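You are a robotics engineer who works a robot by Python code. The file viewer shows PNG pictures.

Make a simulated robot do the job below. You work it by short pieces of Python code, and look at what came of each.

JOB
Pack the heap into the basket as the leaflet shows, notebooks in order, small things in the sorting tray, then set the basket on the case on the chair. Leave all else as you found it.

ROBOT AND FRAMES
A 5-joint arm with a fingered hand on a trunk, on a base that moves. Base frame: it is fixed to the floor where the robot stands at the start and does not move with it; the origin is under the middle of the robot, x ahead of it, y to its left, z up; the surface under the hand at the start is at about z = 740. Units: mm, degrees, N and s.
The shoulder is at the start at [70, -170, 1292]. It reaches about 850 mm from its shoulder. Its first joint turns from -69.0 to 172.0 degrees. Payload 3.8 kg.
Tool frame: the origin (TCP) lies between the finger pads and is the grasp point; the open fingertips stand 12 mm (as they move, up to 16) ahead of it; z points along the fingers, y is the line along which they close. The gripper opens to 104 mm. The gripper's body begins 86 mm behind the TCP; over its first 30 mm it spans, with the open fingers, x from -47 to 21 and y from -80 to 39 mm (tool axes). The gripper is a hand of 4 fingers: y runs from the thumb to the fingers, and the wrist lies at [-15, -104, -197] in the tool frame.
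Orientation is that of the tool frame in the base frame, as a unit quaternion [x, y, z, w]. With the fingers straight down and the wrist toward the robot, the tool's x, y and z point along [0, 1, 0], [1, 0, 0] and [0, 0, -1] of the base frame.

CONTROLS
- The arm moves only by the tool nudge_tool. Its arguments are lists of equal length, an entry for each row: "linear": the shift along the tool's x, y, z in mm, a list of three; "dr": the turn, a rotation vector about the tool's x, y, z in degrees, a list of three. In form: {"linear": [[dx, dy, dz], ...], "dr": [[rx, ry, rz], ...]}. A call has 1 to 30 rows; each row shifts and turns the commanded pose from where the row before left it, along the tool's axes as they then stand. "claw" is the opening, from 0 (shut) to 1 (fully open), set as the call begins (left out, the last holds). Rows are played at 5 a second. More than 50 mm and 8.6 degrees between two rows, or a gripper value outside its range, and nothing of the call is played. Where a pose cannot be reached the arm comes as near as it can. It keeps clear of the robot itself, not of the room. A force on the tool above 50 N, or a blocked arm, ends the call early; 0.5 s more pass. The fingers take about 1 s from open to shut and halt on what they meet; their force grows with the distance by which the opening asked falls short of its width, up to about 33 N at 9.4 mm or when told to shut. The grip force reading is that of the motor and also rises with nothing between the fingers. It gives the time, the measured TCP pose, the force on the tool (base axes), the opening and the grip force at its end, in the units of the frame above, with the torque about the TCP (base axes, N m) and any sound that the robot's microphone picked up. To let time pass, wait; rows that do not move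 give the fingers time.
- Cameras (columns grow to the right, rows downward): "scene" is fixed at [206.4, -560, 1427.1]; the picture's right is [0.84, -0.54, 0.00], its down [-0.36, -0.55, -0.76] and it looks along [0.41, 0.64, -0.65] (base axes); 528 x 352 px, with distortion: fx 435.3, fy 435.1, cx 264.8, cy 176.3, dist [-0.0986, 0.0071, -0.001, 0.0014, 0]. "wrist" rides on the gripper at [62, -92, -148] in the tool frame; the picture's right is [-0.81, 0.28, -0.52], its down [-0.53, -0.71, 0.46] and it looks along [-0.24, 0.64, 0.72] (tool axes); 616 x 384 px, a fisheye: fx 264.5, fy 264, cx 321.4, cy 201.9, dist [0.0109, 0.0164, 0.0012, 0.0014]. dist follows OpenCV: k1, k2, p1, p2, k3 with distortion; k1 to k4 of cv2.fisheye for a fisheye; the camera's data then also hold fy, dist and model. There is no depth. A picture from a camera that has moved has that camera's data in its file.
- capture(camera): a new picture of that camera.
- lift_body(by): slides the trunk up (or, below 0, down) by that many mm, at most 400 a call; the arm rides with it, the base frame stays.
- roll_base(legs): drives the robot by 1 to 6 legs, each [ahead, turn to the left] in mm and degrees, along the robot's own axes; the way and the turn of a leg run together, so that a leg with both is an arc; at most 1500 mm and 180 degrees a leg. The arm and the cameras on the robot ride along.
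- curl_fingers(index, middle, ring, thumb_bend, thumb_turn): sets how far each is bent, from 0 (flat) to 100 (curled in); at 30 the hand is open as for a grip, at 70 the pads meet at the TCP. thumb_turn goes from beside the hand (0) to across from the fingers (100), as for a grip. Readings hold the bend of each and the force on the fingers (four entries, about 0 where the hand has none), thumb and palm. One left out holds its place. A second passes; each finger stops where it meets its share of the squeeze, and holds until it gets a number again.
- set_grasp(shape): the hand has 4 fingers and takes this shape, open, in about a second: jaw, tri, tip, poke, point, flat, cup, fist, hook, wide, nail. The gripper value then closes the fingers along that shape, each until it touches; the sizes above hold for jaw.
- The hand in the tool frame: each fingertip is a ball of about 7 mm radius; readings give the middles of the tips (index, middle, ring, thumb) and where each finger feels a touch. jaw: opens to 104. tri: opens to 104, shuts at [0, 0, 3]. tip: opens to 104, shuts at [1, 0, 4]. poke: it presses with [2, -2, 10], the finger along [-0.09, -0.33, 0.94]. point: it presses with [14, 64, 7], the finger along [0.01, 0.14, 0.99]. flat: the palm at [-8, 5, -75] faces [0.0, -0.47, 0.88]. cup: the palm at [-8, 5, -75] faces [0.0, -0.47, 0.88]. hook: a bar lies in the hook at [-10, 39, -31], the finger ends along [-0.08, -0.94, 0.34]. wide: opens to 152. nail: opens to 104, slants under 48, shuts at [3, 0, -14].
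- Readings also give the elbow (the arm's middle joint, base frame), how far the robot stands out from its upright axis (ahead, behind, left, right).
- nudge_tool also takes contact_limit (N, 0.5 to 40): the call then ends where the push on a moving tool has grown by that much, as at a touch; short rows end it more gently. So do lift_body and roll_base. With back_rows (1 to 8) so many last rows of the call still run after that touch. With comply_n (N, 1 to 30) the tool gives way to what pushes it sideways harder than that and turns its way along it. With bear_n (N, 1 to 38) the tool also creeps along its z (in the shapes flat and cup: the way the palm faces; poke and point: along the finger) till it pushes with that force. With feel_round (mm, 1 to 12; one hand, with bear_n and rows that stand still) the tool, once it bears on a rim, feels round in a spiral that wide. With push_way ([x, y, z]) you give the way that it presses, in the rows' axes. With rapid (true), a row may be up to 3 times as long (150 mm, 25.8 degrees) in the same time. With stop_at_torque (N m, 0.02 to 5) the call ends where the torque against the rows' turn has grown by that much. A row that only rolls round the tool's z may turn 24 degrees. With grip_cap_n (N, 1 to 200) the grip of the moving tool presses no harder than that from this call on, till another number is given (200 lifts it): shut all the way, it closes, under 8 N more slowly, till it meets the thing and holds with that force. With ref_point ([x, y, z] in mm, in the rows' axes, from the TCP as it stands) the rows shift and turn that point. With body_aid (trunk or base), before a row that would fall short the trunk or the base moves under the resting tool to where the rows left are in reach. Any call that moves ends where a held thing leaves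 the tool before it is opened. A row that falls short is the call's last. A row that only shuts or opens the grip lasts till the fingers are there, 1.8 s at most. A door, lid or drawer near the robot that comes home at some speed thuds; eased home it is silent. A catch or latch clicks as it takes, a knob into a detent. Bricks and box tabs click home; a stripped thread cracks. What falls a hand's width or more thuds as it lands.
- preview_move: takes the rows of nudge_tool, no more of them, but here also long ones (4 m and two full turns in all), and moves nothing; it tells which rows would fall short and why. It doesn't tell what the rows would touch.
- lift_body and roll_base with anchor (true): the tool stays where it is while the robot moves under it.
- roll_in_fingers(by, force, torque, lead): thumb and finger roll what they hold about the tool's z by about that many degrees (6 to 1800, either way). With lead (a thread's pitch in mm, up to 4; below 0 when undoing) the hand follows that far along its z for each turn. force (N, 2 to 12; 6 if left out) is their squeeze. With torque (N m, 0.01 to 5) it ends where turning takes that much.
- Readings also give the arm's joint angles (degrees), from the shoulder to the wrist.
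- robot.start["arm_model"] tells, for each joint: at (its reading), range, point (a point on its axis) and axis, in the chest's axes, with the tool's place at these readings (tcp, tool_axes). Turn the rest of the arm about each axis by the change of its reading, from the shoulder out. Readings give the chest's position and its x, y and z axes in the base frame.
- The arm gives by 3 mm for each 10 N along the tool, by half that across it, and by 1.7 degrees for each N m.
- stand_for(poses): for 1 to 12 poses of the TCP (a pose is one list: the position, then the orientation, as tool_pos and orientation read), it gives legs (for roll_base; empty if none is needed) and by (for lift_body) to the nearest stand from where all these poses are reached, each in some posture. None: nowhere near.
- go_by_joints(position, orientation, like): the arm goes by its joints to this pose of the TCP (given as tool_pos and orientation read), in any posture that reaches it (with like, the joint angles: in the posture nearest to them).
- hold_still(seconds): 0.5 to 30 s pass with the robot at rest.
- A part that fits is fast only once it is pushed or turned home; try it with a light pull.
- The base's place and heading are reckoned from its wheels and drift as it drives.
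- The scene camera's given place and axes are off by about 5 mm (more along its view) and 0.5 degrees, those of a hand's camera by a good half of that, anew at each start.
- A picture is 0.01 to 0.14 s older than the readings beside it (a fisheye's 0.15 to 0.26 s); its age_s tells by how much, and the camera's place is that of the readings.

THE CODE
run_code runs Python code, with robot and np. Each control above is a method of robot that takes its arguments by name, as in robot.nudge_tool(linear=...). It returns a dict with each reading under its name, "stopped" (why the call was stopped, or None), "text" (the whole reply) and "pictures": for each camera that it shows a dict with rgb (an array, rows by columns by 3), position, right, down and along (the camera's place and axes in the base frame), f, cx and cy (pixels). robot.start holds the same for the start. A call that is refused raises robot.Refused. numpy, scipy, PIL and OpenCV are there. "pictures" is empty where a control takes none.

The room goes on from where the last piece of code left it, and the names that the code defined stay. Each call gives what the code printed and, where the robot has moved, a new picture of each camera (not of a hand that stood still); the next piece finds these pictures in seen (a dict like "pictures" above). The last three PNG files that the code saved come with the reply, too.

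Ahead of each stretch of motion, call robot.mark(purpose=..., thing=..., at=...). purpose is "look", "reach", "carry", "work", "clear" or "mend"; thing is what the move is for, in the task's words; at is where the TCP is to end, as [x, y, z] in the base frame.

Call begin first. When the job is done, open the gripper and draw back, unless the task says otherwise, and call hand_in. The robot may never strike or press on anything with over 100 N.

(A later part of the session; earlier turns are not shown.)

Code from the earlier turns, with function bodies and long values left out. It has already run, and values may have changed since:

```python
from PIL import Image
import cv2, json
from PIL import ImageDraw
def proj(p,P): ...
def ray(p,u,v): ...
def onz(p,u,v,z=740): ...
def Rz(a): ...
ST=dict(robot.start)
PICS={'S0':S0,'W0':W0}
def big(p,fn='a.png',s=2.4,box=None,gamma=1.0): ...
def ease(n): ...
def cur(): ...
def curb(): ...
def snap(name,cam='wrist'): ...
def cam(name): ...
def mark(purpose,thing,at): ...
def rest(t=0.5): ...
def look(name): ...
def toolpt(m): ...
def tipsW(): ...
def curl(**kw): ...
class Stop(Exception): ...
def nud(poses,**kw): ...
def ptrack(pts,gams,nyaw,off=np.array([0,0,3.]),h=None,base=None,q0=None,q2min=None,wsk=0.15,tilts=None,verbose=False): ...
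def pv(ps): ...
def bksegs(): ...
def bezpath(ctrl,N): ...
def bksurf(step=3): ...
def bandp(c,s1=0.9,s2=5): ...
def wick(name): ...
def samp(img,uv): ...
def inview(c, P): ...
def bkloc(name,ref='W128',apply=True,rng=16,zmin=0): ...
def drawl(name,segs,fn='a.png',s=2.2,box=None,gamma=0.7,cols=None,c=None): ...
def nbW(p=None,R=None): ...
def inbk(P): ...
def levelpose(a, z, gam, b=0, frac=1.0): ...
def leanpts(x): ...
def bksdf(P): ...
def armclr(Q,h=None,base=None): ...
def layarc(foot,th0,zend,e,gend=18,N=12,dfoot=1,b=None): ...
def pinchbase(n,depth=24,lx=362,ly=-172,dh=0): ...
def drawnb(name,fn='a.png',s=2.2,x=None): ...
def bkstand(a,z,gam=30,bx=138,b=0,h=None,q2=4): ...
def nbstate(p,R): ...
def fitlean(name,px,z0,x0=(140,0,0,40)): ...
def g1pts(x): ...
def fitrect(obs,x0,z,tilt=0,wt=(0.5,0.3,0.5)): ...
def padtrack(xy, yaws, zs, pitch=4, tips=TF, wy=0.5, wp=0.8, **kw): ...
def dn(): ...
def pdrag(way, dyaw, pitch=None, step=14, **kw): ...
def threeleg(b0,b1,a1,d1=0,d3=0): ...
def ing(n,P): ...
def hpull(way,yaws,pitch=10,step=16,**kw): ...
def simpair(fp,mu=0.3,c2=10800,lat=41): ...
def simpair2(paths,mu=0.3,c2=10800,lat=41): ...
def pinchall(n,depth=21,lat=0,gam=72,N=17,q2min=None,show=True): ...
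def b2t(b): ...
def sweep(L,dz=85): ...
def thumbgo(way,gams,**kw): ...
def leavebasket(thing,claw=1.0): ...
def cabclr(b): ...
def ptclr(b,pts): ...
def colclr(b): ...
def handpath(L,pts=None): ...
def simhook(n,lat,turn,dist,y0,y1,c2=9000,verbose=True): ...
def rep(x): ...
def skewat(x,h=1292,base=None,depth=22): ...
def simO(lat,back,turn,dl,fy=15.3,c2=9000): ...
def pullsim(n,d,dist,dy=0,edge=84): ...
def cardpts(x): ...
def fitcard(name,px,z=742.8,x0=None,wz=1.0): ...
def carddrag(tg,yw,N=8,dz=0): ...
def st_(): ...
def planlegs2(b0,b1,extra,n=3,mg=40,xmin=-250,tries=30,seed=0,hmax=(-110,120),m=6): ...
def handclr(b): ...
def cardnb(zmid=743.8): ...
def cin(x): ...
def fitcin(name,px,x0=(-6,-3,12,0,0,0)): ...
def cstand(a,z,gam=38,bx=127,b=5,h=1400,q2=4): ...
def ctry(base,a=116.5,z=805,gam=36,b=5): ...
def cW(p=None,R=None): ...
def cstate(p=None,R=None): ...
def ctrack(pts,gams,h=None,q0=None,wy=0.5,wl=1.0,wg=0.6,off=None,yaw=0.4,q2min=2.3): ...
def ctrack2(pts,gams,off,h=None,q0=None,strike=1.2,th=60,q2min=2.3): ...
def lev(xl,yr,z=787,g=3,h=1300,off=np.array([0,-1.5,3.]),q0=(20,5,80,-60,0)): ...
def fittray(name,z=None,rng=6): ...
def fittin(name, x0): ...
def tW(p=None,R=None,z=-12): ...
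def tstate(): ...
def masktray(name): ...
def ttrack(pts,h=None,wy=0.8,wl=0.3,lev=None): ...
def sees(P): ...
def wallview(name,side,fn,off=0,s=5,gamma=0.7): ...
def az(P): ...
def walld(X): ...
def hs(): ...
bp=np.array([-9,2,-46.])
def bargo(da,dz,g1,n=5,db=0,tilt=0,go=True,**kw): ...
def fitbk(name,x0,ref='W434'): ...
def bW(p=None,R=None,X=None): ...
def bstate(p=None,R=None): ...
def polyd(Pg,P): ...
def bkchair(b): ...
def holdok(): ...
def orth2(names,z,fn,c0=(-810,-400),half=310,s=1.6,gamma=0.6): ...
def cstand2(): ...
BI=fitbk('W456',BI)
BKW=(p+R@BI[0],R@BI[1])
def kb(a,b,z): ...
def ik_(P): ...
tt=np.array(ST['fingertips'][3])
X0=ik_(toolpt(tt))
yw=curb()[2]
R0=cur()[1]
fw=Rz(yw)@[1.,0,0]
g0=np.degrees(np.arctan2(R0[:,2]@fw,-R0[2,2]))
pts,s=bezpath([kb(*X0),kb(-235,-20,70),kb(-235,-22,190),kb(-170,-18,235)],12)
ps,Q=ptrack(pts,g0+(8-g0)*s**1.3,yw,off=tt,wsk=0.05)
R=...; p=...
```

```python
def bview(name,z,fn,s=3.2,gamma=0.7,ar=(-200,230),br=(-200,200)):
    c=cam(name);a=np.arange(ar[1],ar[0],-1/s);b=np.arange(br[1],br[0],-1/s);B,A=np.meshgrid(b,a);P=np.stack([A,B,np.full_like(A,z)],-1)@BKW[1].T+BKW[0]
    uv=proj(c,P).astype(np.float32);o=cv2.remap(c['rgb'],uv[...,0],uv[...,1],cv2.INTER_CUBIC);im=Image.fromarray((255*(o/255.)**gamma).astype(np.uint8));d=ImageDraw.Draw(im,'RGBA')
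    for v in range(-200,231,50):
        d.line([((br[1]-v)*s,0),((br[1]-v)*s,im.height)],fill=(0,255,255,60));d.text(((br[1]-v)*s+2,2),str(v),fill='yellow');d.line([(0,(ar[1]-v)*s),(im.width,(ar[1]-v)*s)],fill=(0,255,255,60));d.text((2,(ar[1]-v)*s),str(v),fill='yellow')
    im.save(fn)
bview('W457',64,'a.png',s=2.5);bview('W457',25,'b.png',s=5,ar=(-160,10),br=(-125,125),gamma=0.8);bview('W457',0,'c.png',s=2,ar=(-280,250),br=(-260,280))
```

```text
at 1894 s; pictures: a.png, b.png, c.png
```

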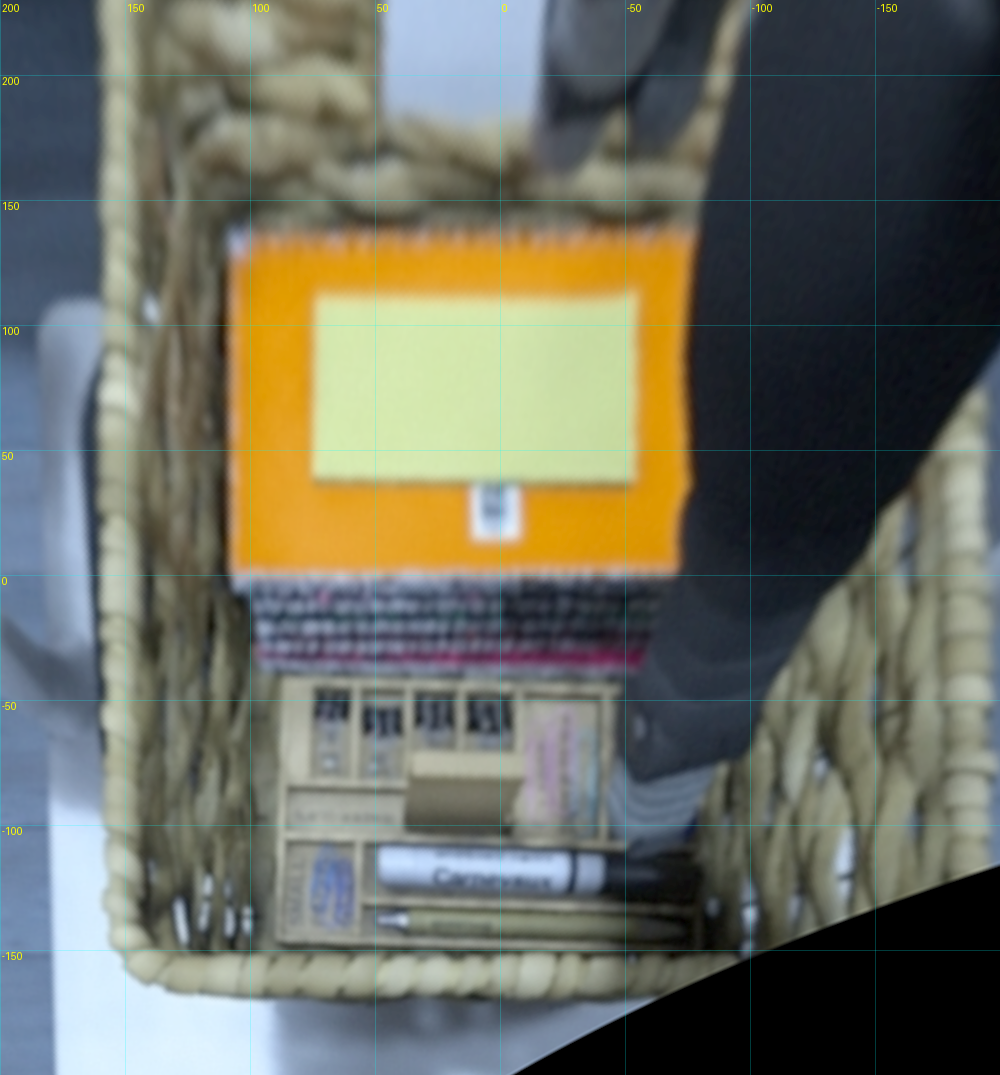

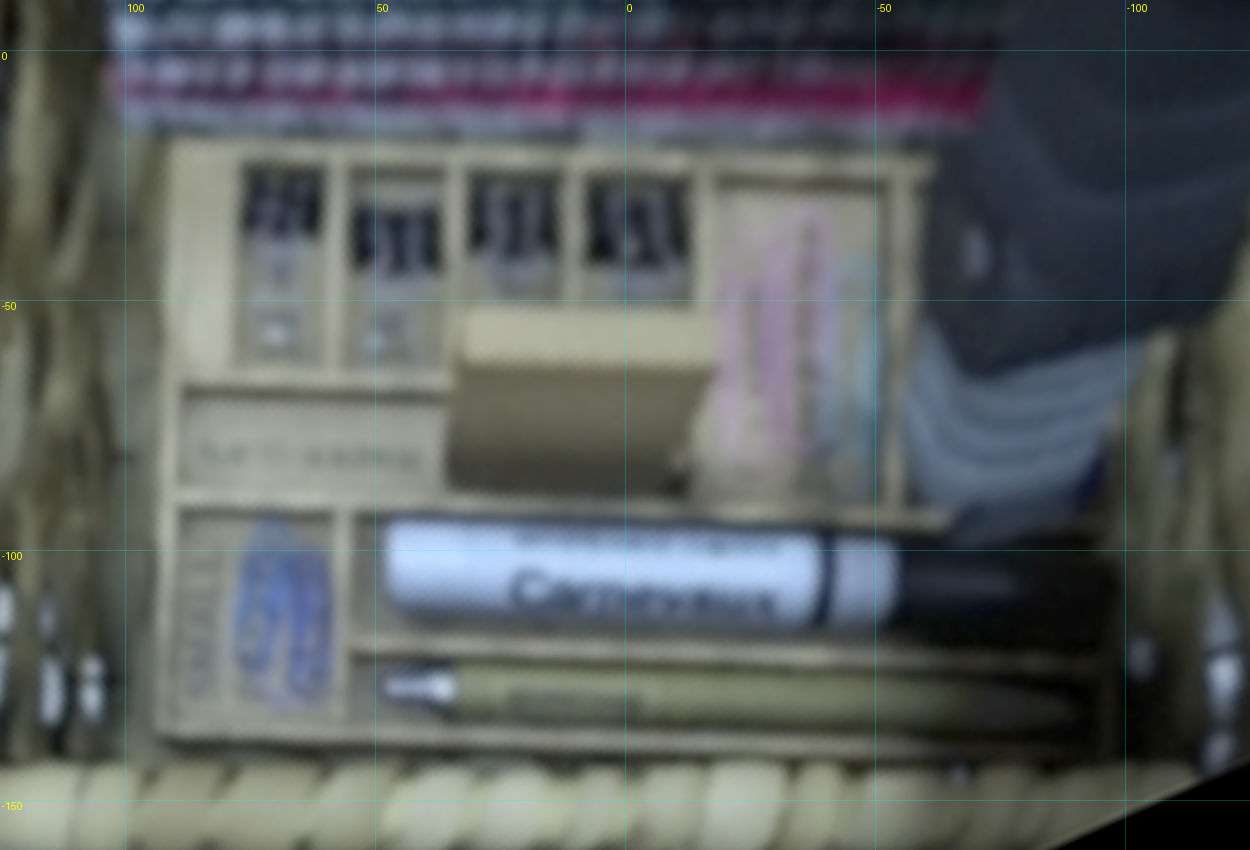

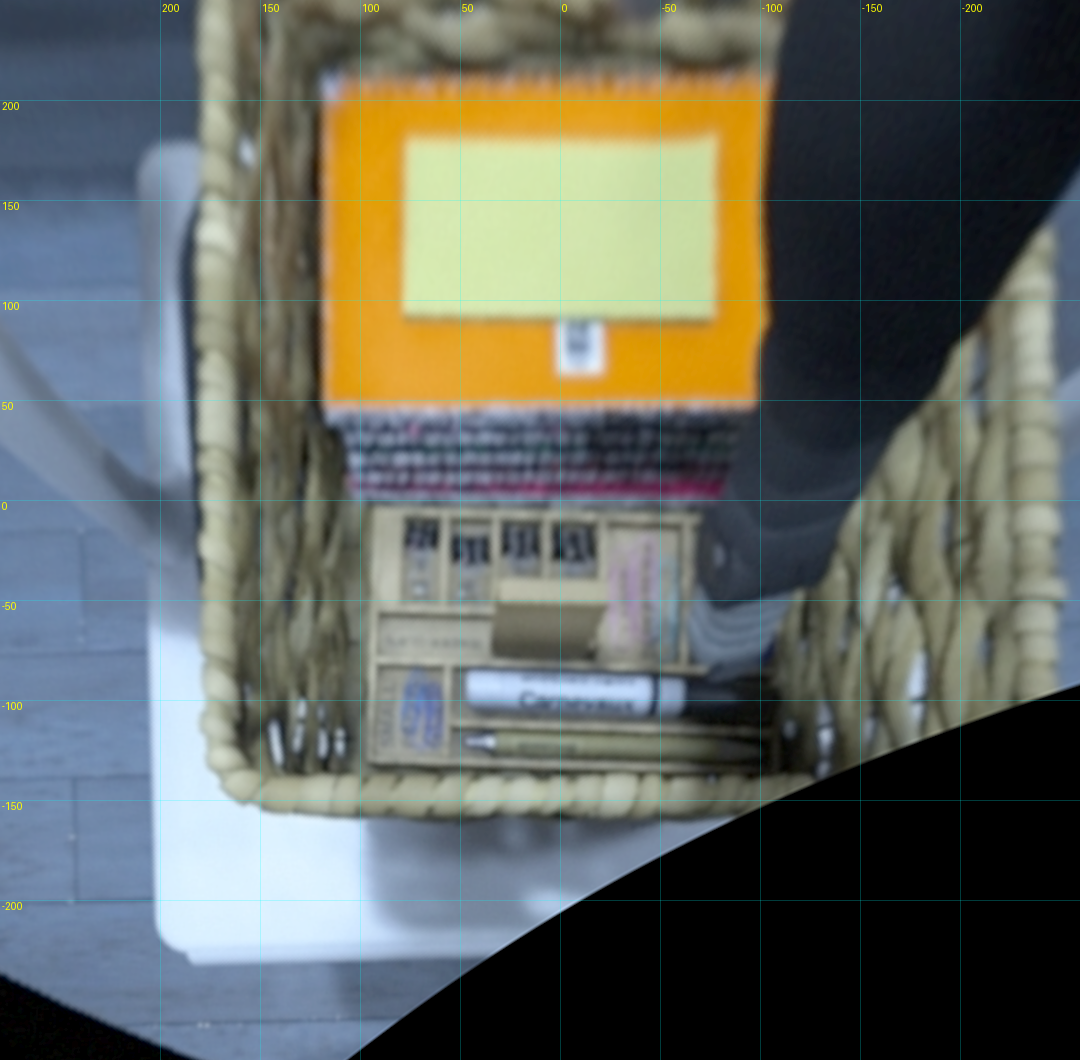

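```python
c=cam('W4');ax=Rz(94.0)@[1.,0,0];lf=Rz(94.0)@[0,1.,0];zs=418
FR=onz(c,79,369.5,zs);BR=onz(c,130.5,276.5,zs);print('seat length',round((BR-FR)@ax))
def onl(c,uv,l):
    d=ray(c,*uv);k=(l-(c['position']-FR)@lf)/(d@lf);P=c['position']+k*d;return round((P-FR)@ax),round(P[2])
print('splat right edge',[onl(c,uv,97) for uv in [(116.5,289),(113,275),(107,261),(101,248)]])
print('case back',[round((onz(c,*uv,455)-FR)@ax) for uv in [(110,277),(100,274),(92,272),(76,267.5)]],'case front',[round((onz(c,*uv,445)-FR)@ax) for uv in [(82,325.5),(72,321),(56,313)]])
c=cam('W457');print('seat in basket axes',[ik_(onz(c,*uv,zs)).round().tolist() for uv in [(68,302),(80,319),(160,378),(222,145),(228,150)]])
c=cam('W456');print('W456 case',[ik_(onz(c,*uv,zs)).round().tolist() for uv in [(150,305),(165,320)]])
bview('W456',-15,'a.png',s=4,ar=(-200,50),br=(30,260),gamma=0.55);bview('W452',-15,'b.png',s=4,ar=(-200,50),br=(30,260),gamma=0.55)
```

```text
seat length 468
splat right edge [(405, 372), (443, 434), (469, 506), (489, 573)]
case back [420, 418, 415, 408] case front [165, 160, 153]
seat in basket axes [[-223.0, 208.0, -48.0], [-229.0, 179.0, -48.0], [-226.0, 42.0, -48.0], [231.0, 226.0, -56.0], [230.0, 206.0, -56.0]]
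W456 case [[-76.0, 125.0, -51.0], [-82.0, 102.0, -51.0]]
at 1894 s; pictures: a.png, b.png
```

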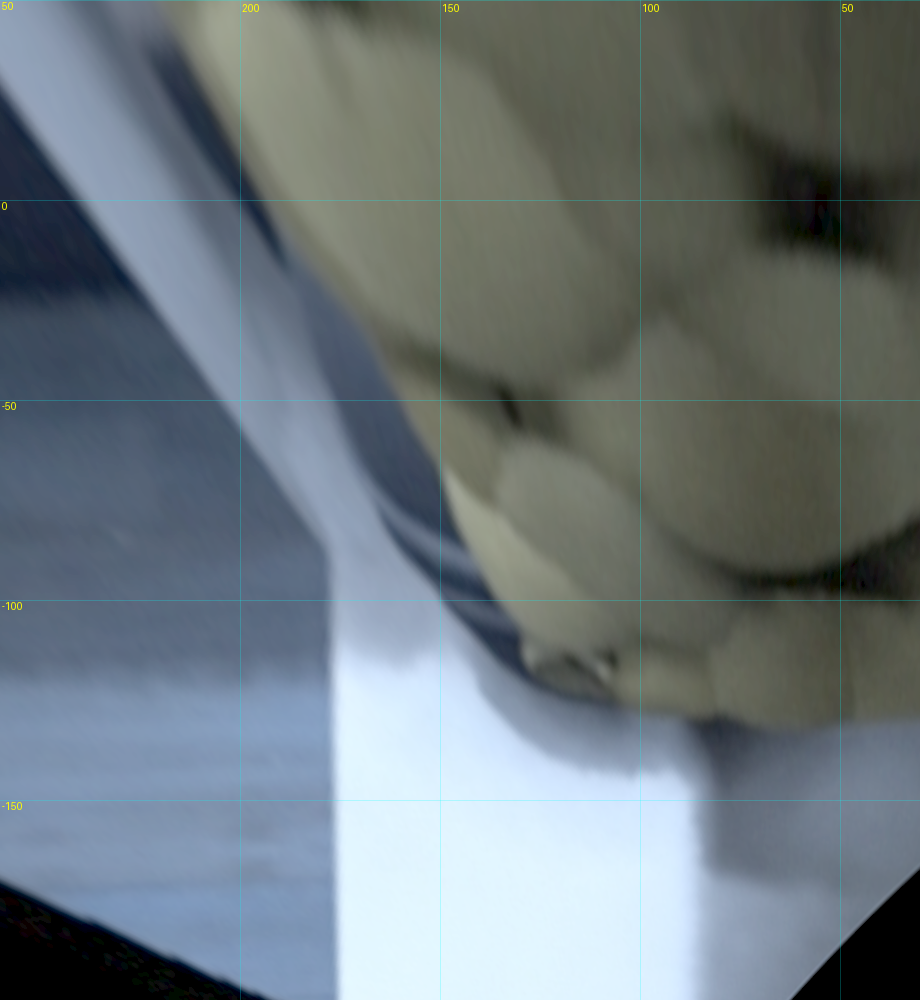

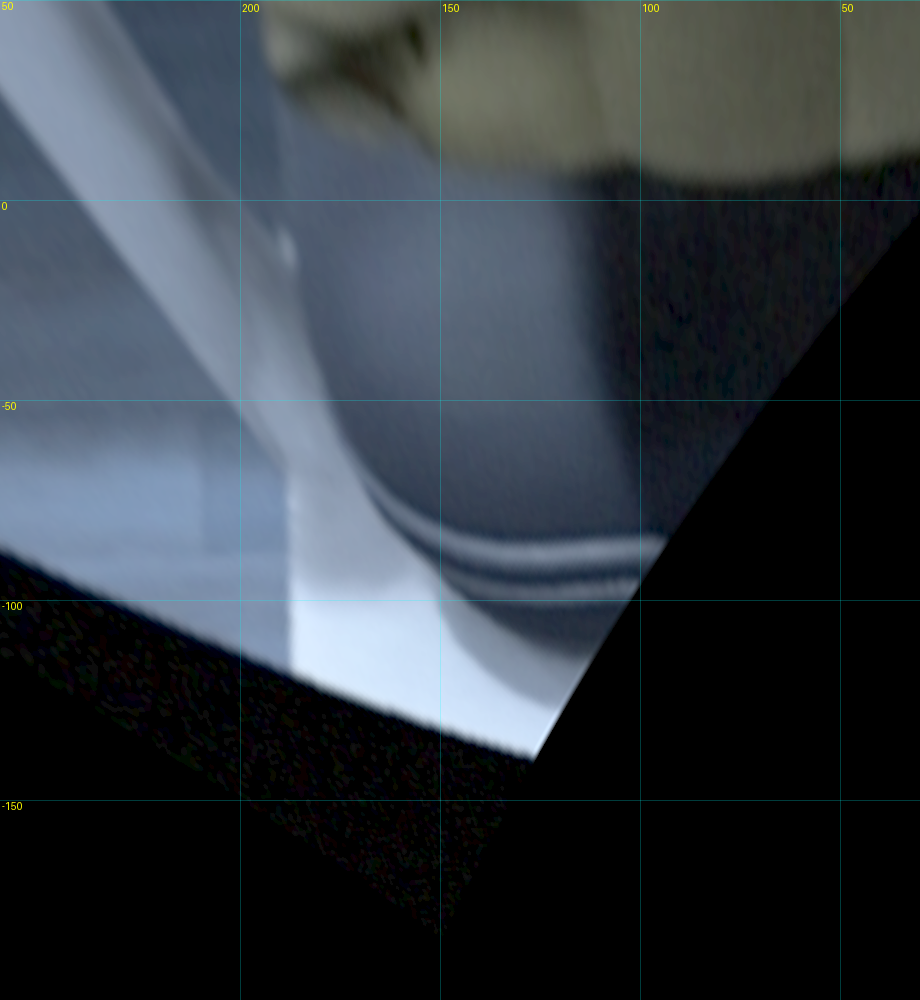

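```python
tt=np.array([0,-59.5,2.]);X0=ik_(toolpt(tt));R0=cur()[1];g0=np.degrees(np.arctan2(R0[:,2]@fw,-R0[2,2]))
pts,s=bezpath([kb(*X0),kb(-225,2,205),kb(-228,1,80),kb(-182,1,60)],10)
ps,Q=ptrack(pts,g0+(46-g0)*s**0.9,yw,off=tt,wsk=0.05)
for (p,R),q in zip(ps,Q): print(q.round(0),[ik_(p+R@np.array(m)).round().astype(int).tolist() for m in (tt,[0,-47,-40],[-11,59,4])])
assert pv(ps);mark('reach','basket',ps[-1][0]);nud(ps);rest();print(ik_(tipsW()[3]).round(1),ST['finger forces'])
if max(ST['finger forces'])<0.6:
    X0=ik_(toolpt(tt));t=np.array(ease(7));ps,Q=ptrack([kb(X0[0]+(-124-X0[0])*k,1,60) for k in t],46+0*t,yw,off=tt,wsk=0.05)
    assert pv(ps);mark('work','basket',ps[-1][0])
    try: nud(ps,contact_limit=13)
    except Stop as e: print('stop',e)
    look('W458');hs();p,R=cur();BI=(R.T@(BKW[0]+BKW[1]@[40,0,0]-p),R.T@BKW[1]);BI=fitbk('W458',BI);print(bstate(),ik_(p+R@BI[0]).round(1));big(PICS['W458'],'a.png',s=2.2,gamma=0.6)
```

```text
[  2.   5. 110. -65.   7.] [[-166, 2, 220], [-160, 3, 264], [-48, 5, 238]]
[ -4.   5. 113. -57.   6.] [[-181, 2, 210], [-179, 2, 254], [-65, 7, 236]]
[ -9.   5. 113. -47.   6.] [[-196, 2, 192], [-198, 2, 236], [-83, 10, 228]]
[-13.   5. 110. -36.   5.] [[-206, 2, 171], [-211, 1, 214], [-96, 11, 215]]
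[-16.   4. 106. -24.   4.] [[-212, 2, 148], [-220, 0, 191], [-105, 11, 201]]
[-17.   4.  99. -13.   4.] [[-213, 1, 125], [-224, -1, 167], [-111, 11, 185]]
[-16.   4.  92.  -1.   4.] [[-210, 1, 101], [-224, -2, 143], [-113, 10, 169]]
[-14.   4.  83.  10.   4.] [[-202, 1, 79], [-219, -3, 120], [-110, 9, 154]]
[-11.   4.  75.  18.   4.] [[-190, 1, 65], [-209, -3, 104], [-102, 8, 145]]
[-9.  4. 71. 22.  4.] [[-182, 1, 60], [-202, -3, 99], [-96, 8, 142]]
10 rows: every row is in reach
t 1896.6 p [-811.6 -582.7  571.5] ypr [103.3  45.9   0.1] q [-9.6  3.9 71.4 21.2  4. ] h 1133.4 base [ -878.5 -1105.5   103.2] F [0.1, 0.0, -0.2] w 101.7 gf 0.1 ff [0.0, 0.0, 0.0, 0.0, 0.0, 0.0] 
[-182.8    0.8   60.5] [0.0, 0.1, 0.1, 0.0, 0.0, 0.0]
7 rows: every row is in reach
t 1899.9 p [-813.6 -527.   569.2] ypr [102.6  45.7  -0.1] q [ 0.1  4.5 60.9 21.6  4.5] h 1133.4 base [ -878.5 -1105.5   103.2] F [-1.0, -3.9, -0.9] w 101.0 gf 0.0 ff [0.0, 0.1, 0.0, 0.0, 4.6, 0.0] 
    ['touch: [-, -, -, [-0.2, -53.8, 4.8]]']
ff [0.0, 0.1, 0.0, 0.1, 3.8, 0.0] F [-0.33, -4.03, -2.21] M [-0.08, 0.06, -0.02] bend [31.0, 30.0, 30.0, 32.0, 97.0]
 tips [[5.9, 56.8, 3.8], [-11.2, 59.2, 4.1], [-26.9, 59.1, -0.2], [0.4, -59.2, 2.1]]
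 touch ['touch: [-, -, -, [-0.7, -54.5, 5.6]]']
 bk [[-1649.3, 394.5, 607.5], [-1632.9, 399.8, 609.0], [-1616.9, 399.9, 611.9], [-1627.2, 315.1, 525.7]]
basket in hand [ 9.3  2.2  0.2 -0.1  0.2 -1.2] 0.66 8403
centre [-806. -389.  470.] yaw 90.3 far end up 0.8 left up 0.1 [49.1 -1.3 -0.2]
at 1900 s; pictures: scene, wrist, a.png
```

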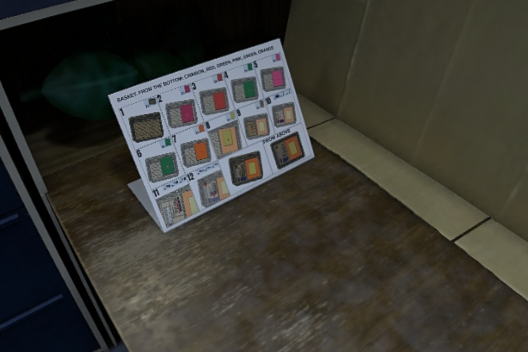

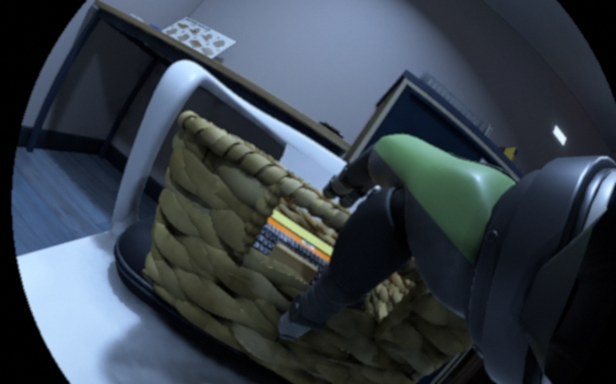

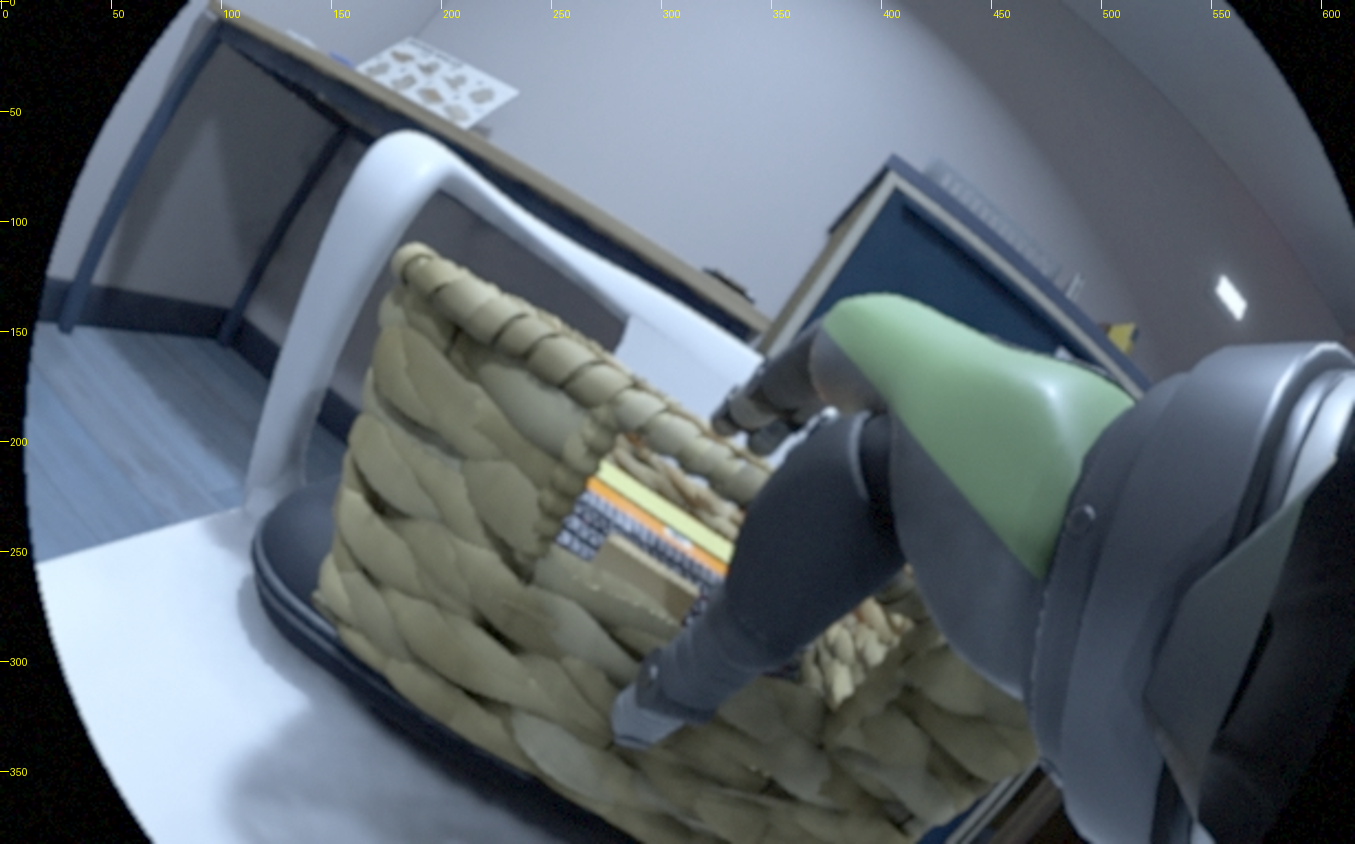

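```python
p,R=cur();BKW=(p+R@BI[0],R@BI[1]);X0=ik_(toolpt(tt))
pts,s=bezpath([kb(*X0),kb(-228,-3,75),kb(-240,-20,200),kb(-205,-55,275)],11)
ps,Q=ptrack(pts,46+(6-46)*s**1.2,yw,off=tt,wsk=0.05)
print([ik_(p+R@tt).round().astype(int).tolist() for p,R in ps],Q[-1].round())
assert pv(ps);mark('clear','basket',ps[-1][0]);nud(ps,claw=1.0);look('W459');print(ST['finger forces'],ST['mean force'],[l for l in ST['text'].split('\n') if l.startswith(('stops','heard'))])
big(PICS['W459'],'a.png',s=2.2,gamma=0.7);bview('W459',25,'b.png',s=4,ar=(-160,160),br=(-130,130),gamma=0.75);bview('W458',-15,'c.png',s=3,ar=(-200,50),br=(-20,260),gamma=0.55)
```

```text
[[-185, -1, 62], [-200, -3, 76], [-212, -7, 99], [-219, -11, 123], [-224, -16, 149], [-225, -22, 174], [-224, -28, 199], [-221, -36, 224], [-215, -44, 248], [-209, -51, 266], [-205, -55, 275]] [  7.  15. 115. -81.  22.]
11 rows: every row is in reach
t 1903.1 p [-744.2 -538.2  753.6] ypr [84.9  7.  -0.1] q [  7.5  15.3 115.1 -80.9  22. ] h 1133.4 base [ -878.5 -1105.5   103.2] F [-0.2, -0.1, -1.3] w 97.6 gf 0.1 ff [0.1, 0.1, 0.0, 0.1, 0.0, 0.0] 
[0.1, 0.1, 0.0, 0.1, 0.1, 0.1] [-0.18, 0.16, 0.07] ['stops so far: 3, the hardest at 55 N']
at 1904 s; pictures: scene, wrist, a.png, b.png, c.png
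```

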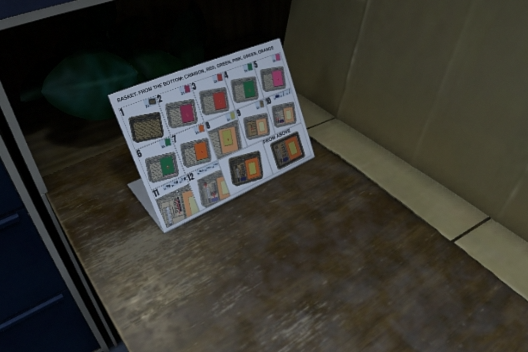

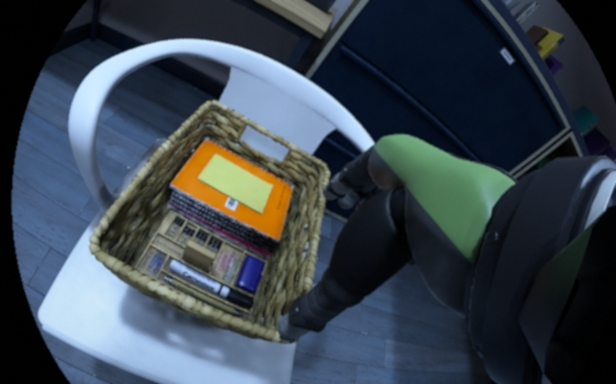

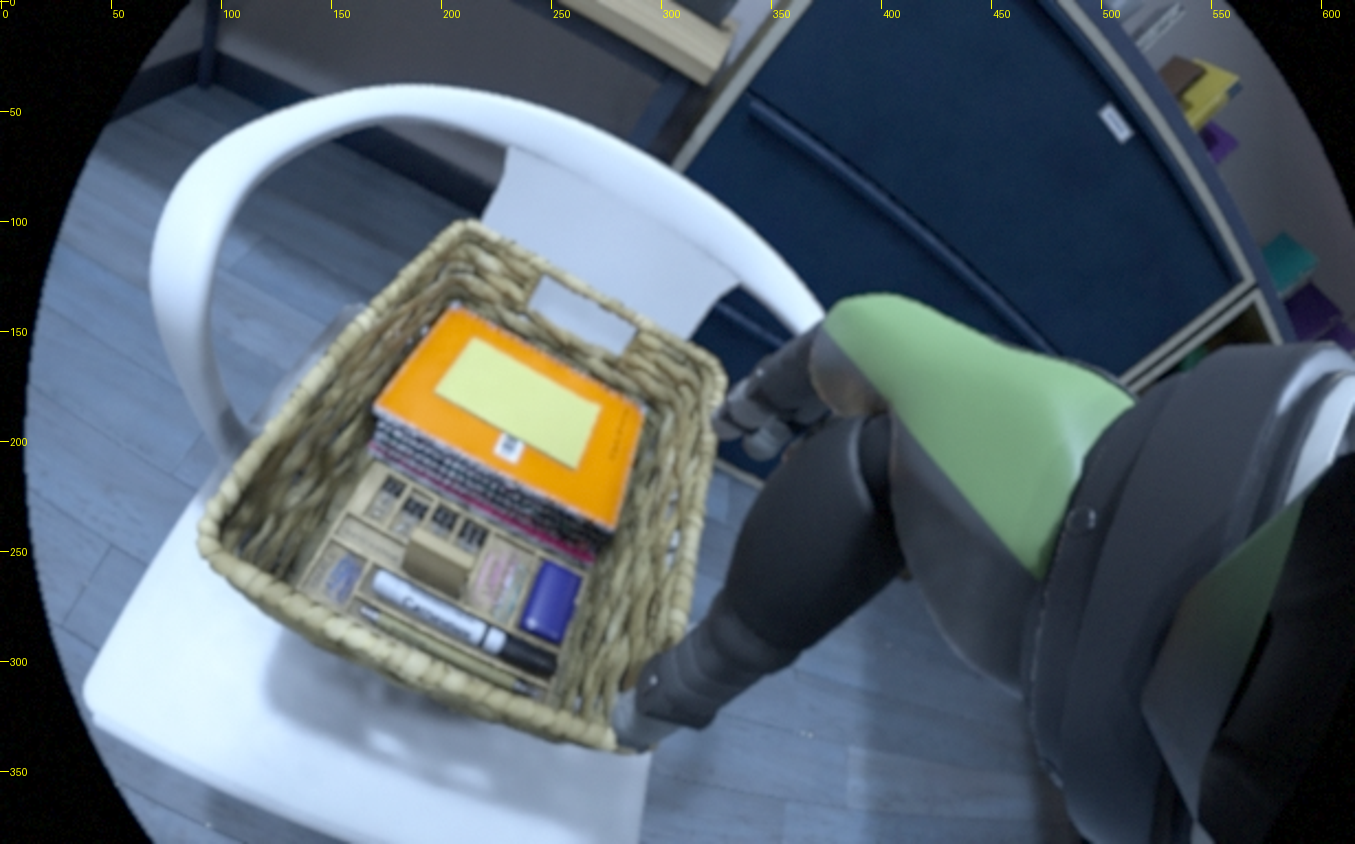

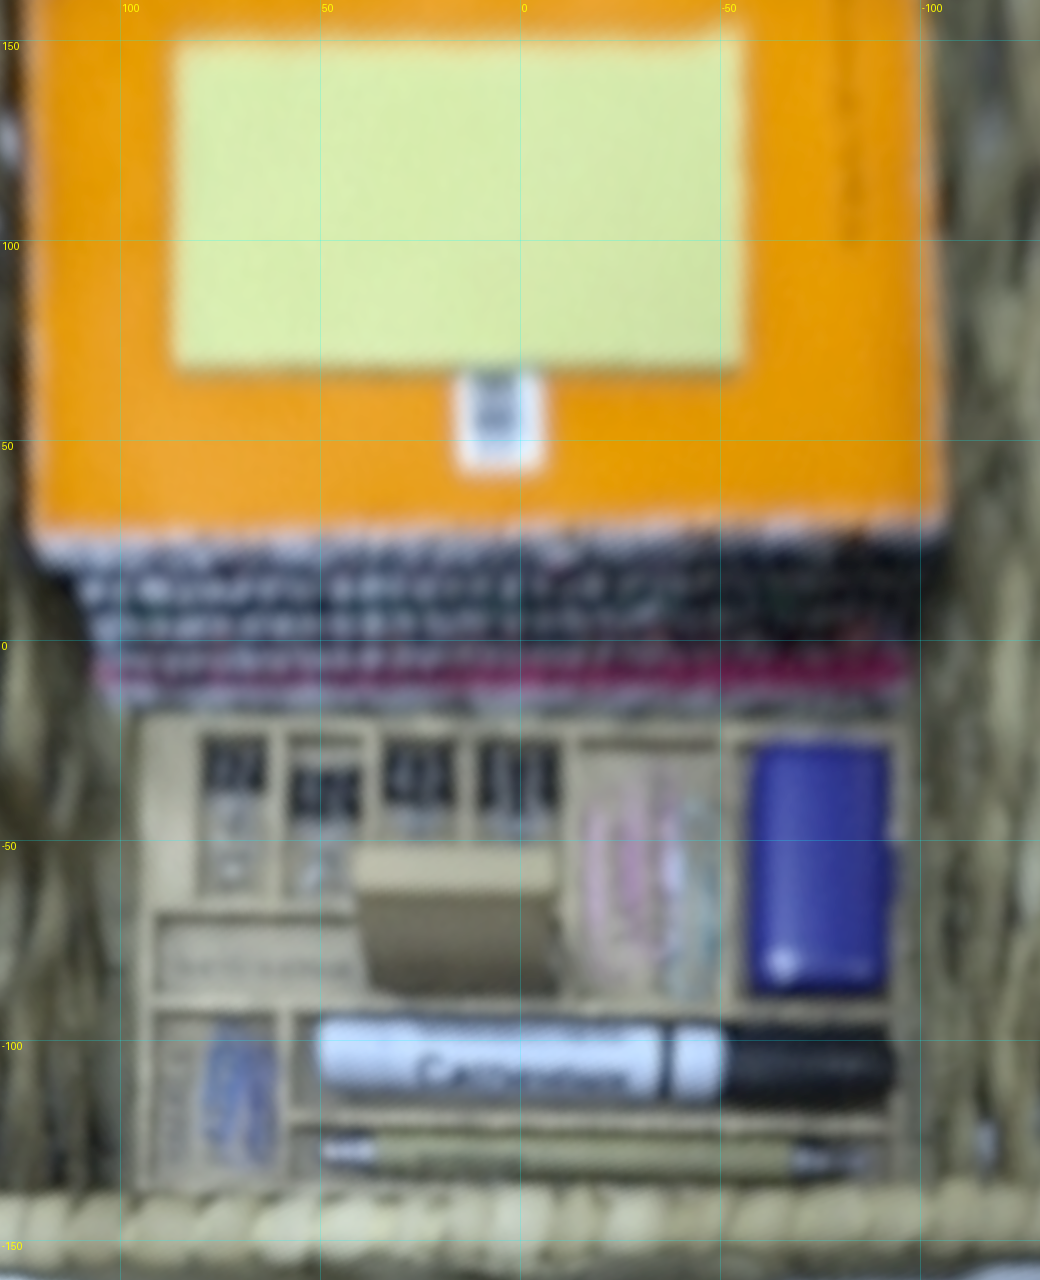

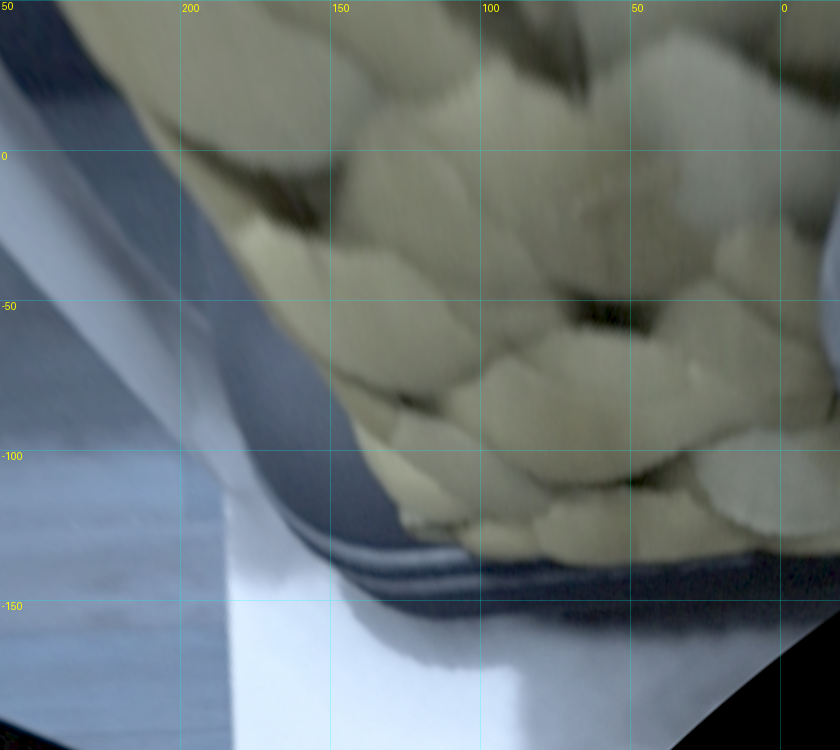

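```python
from PIL import Image
for cam in ("scene","wrist"):
    r = robot.capture(camera=cam)
    p = r["pictures"][cam]
    im = Image.fromarray(np.asarray(p["rgb"]).astype(np.uint8))
    im = im.resize((im.width*2, im.height*2), Image.LANCZOS)
    im.save(f"final_{cam}.png")
    print(cam, r["text"][:900])
```

```text
scene taken
wrist taken
at 1906 s; pictures: final_scene.png, final_wrist.png
```

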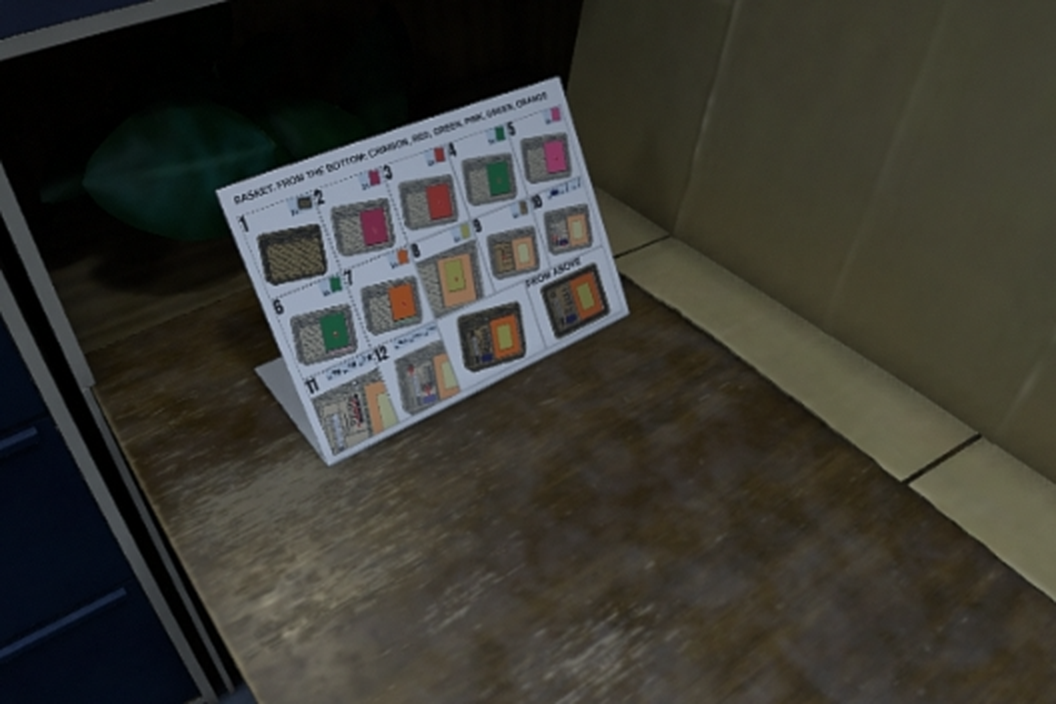

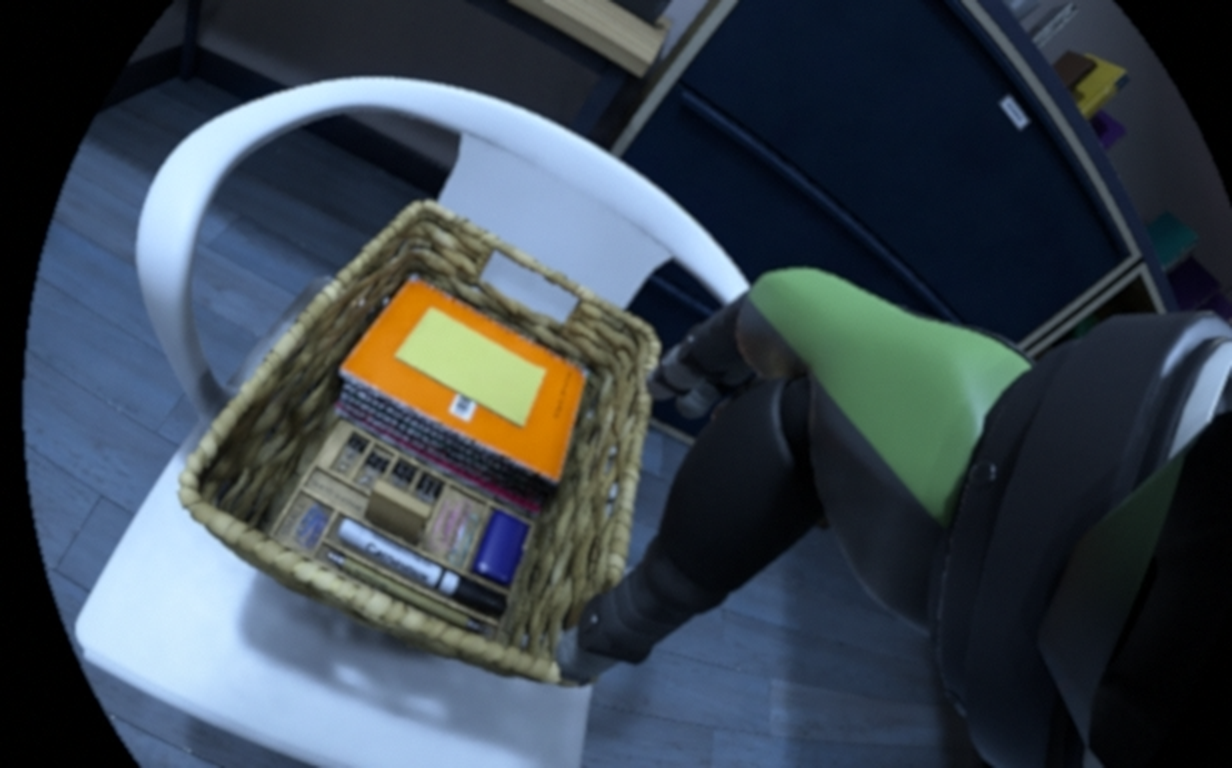

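Request:
hand_in()

```text
Handed in.
```

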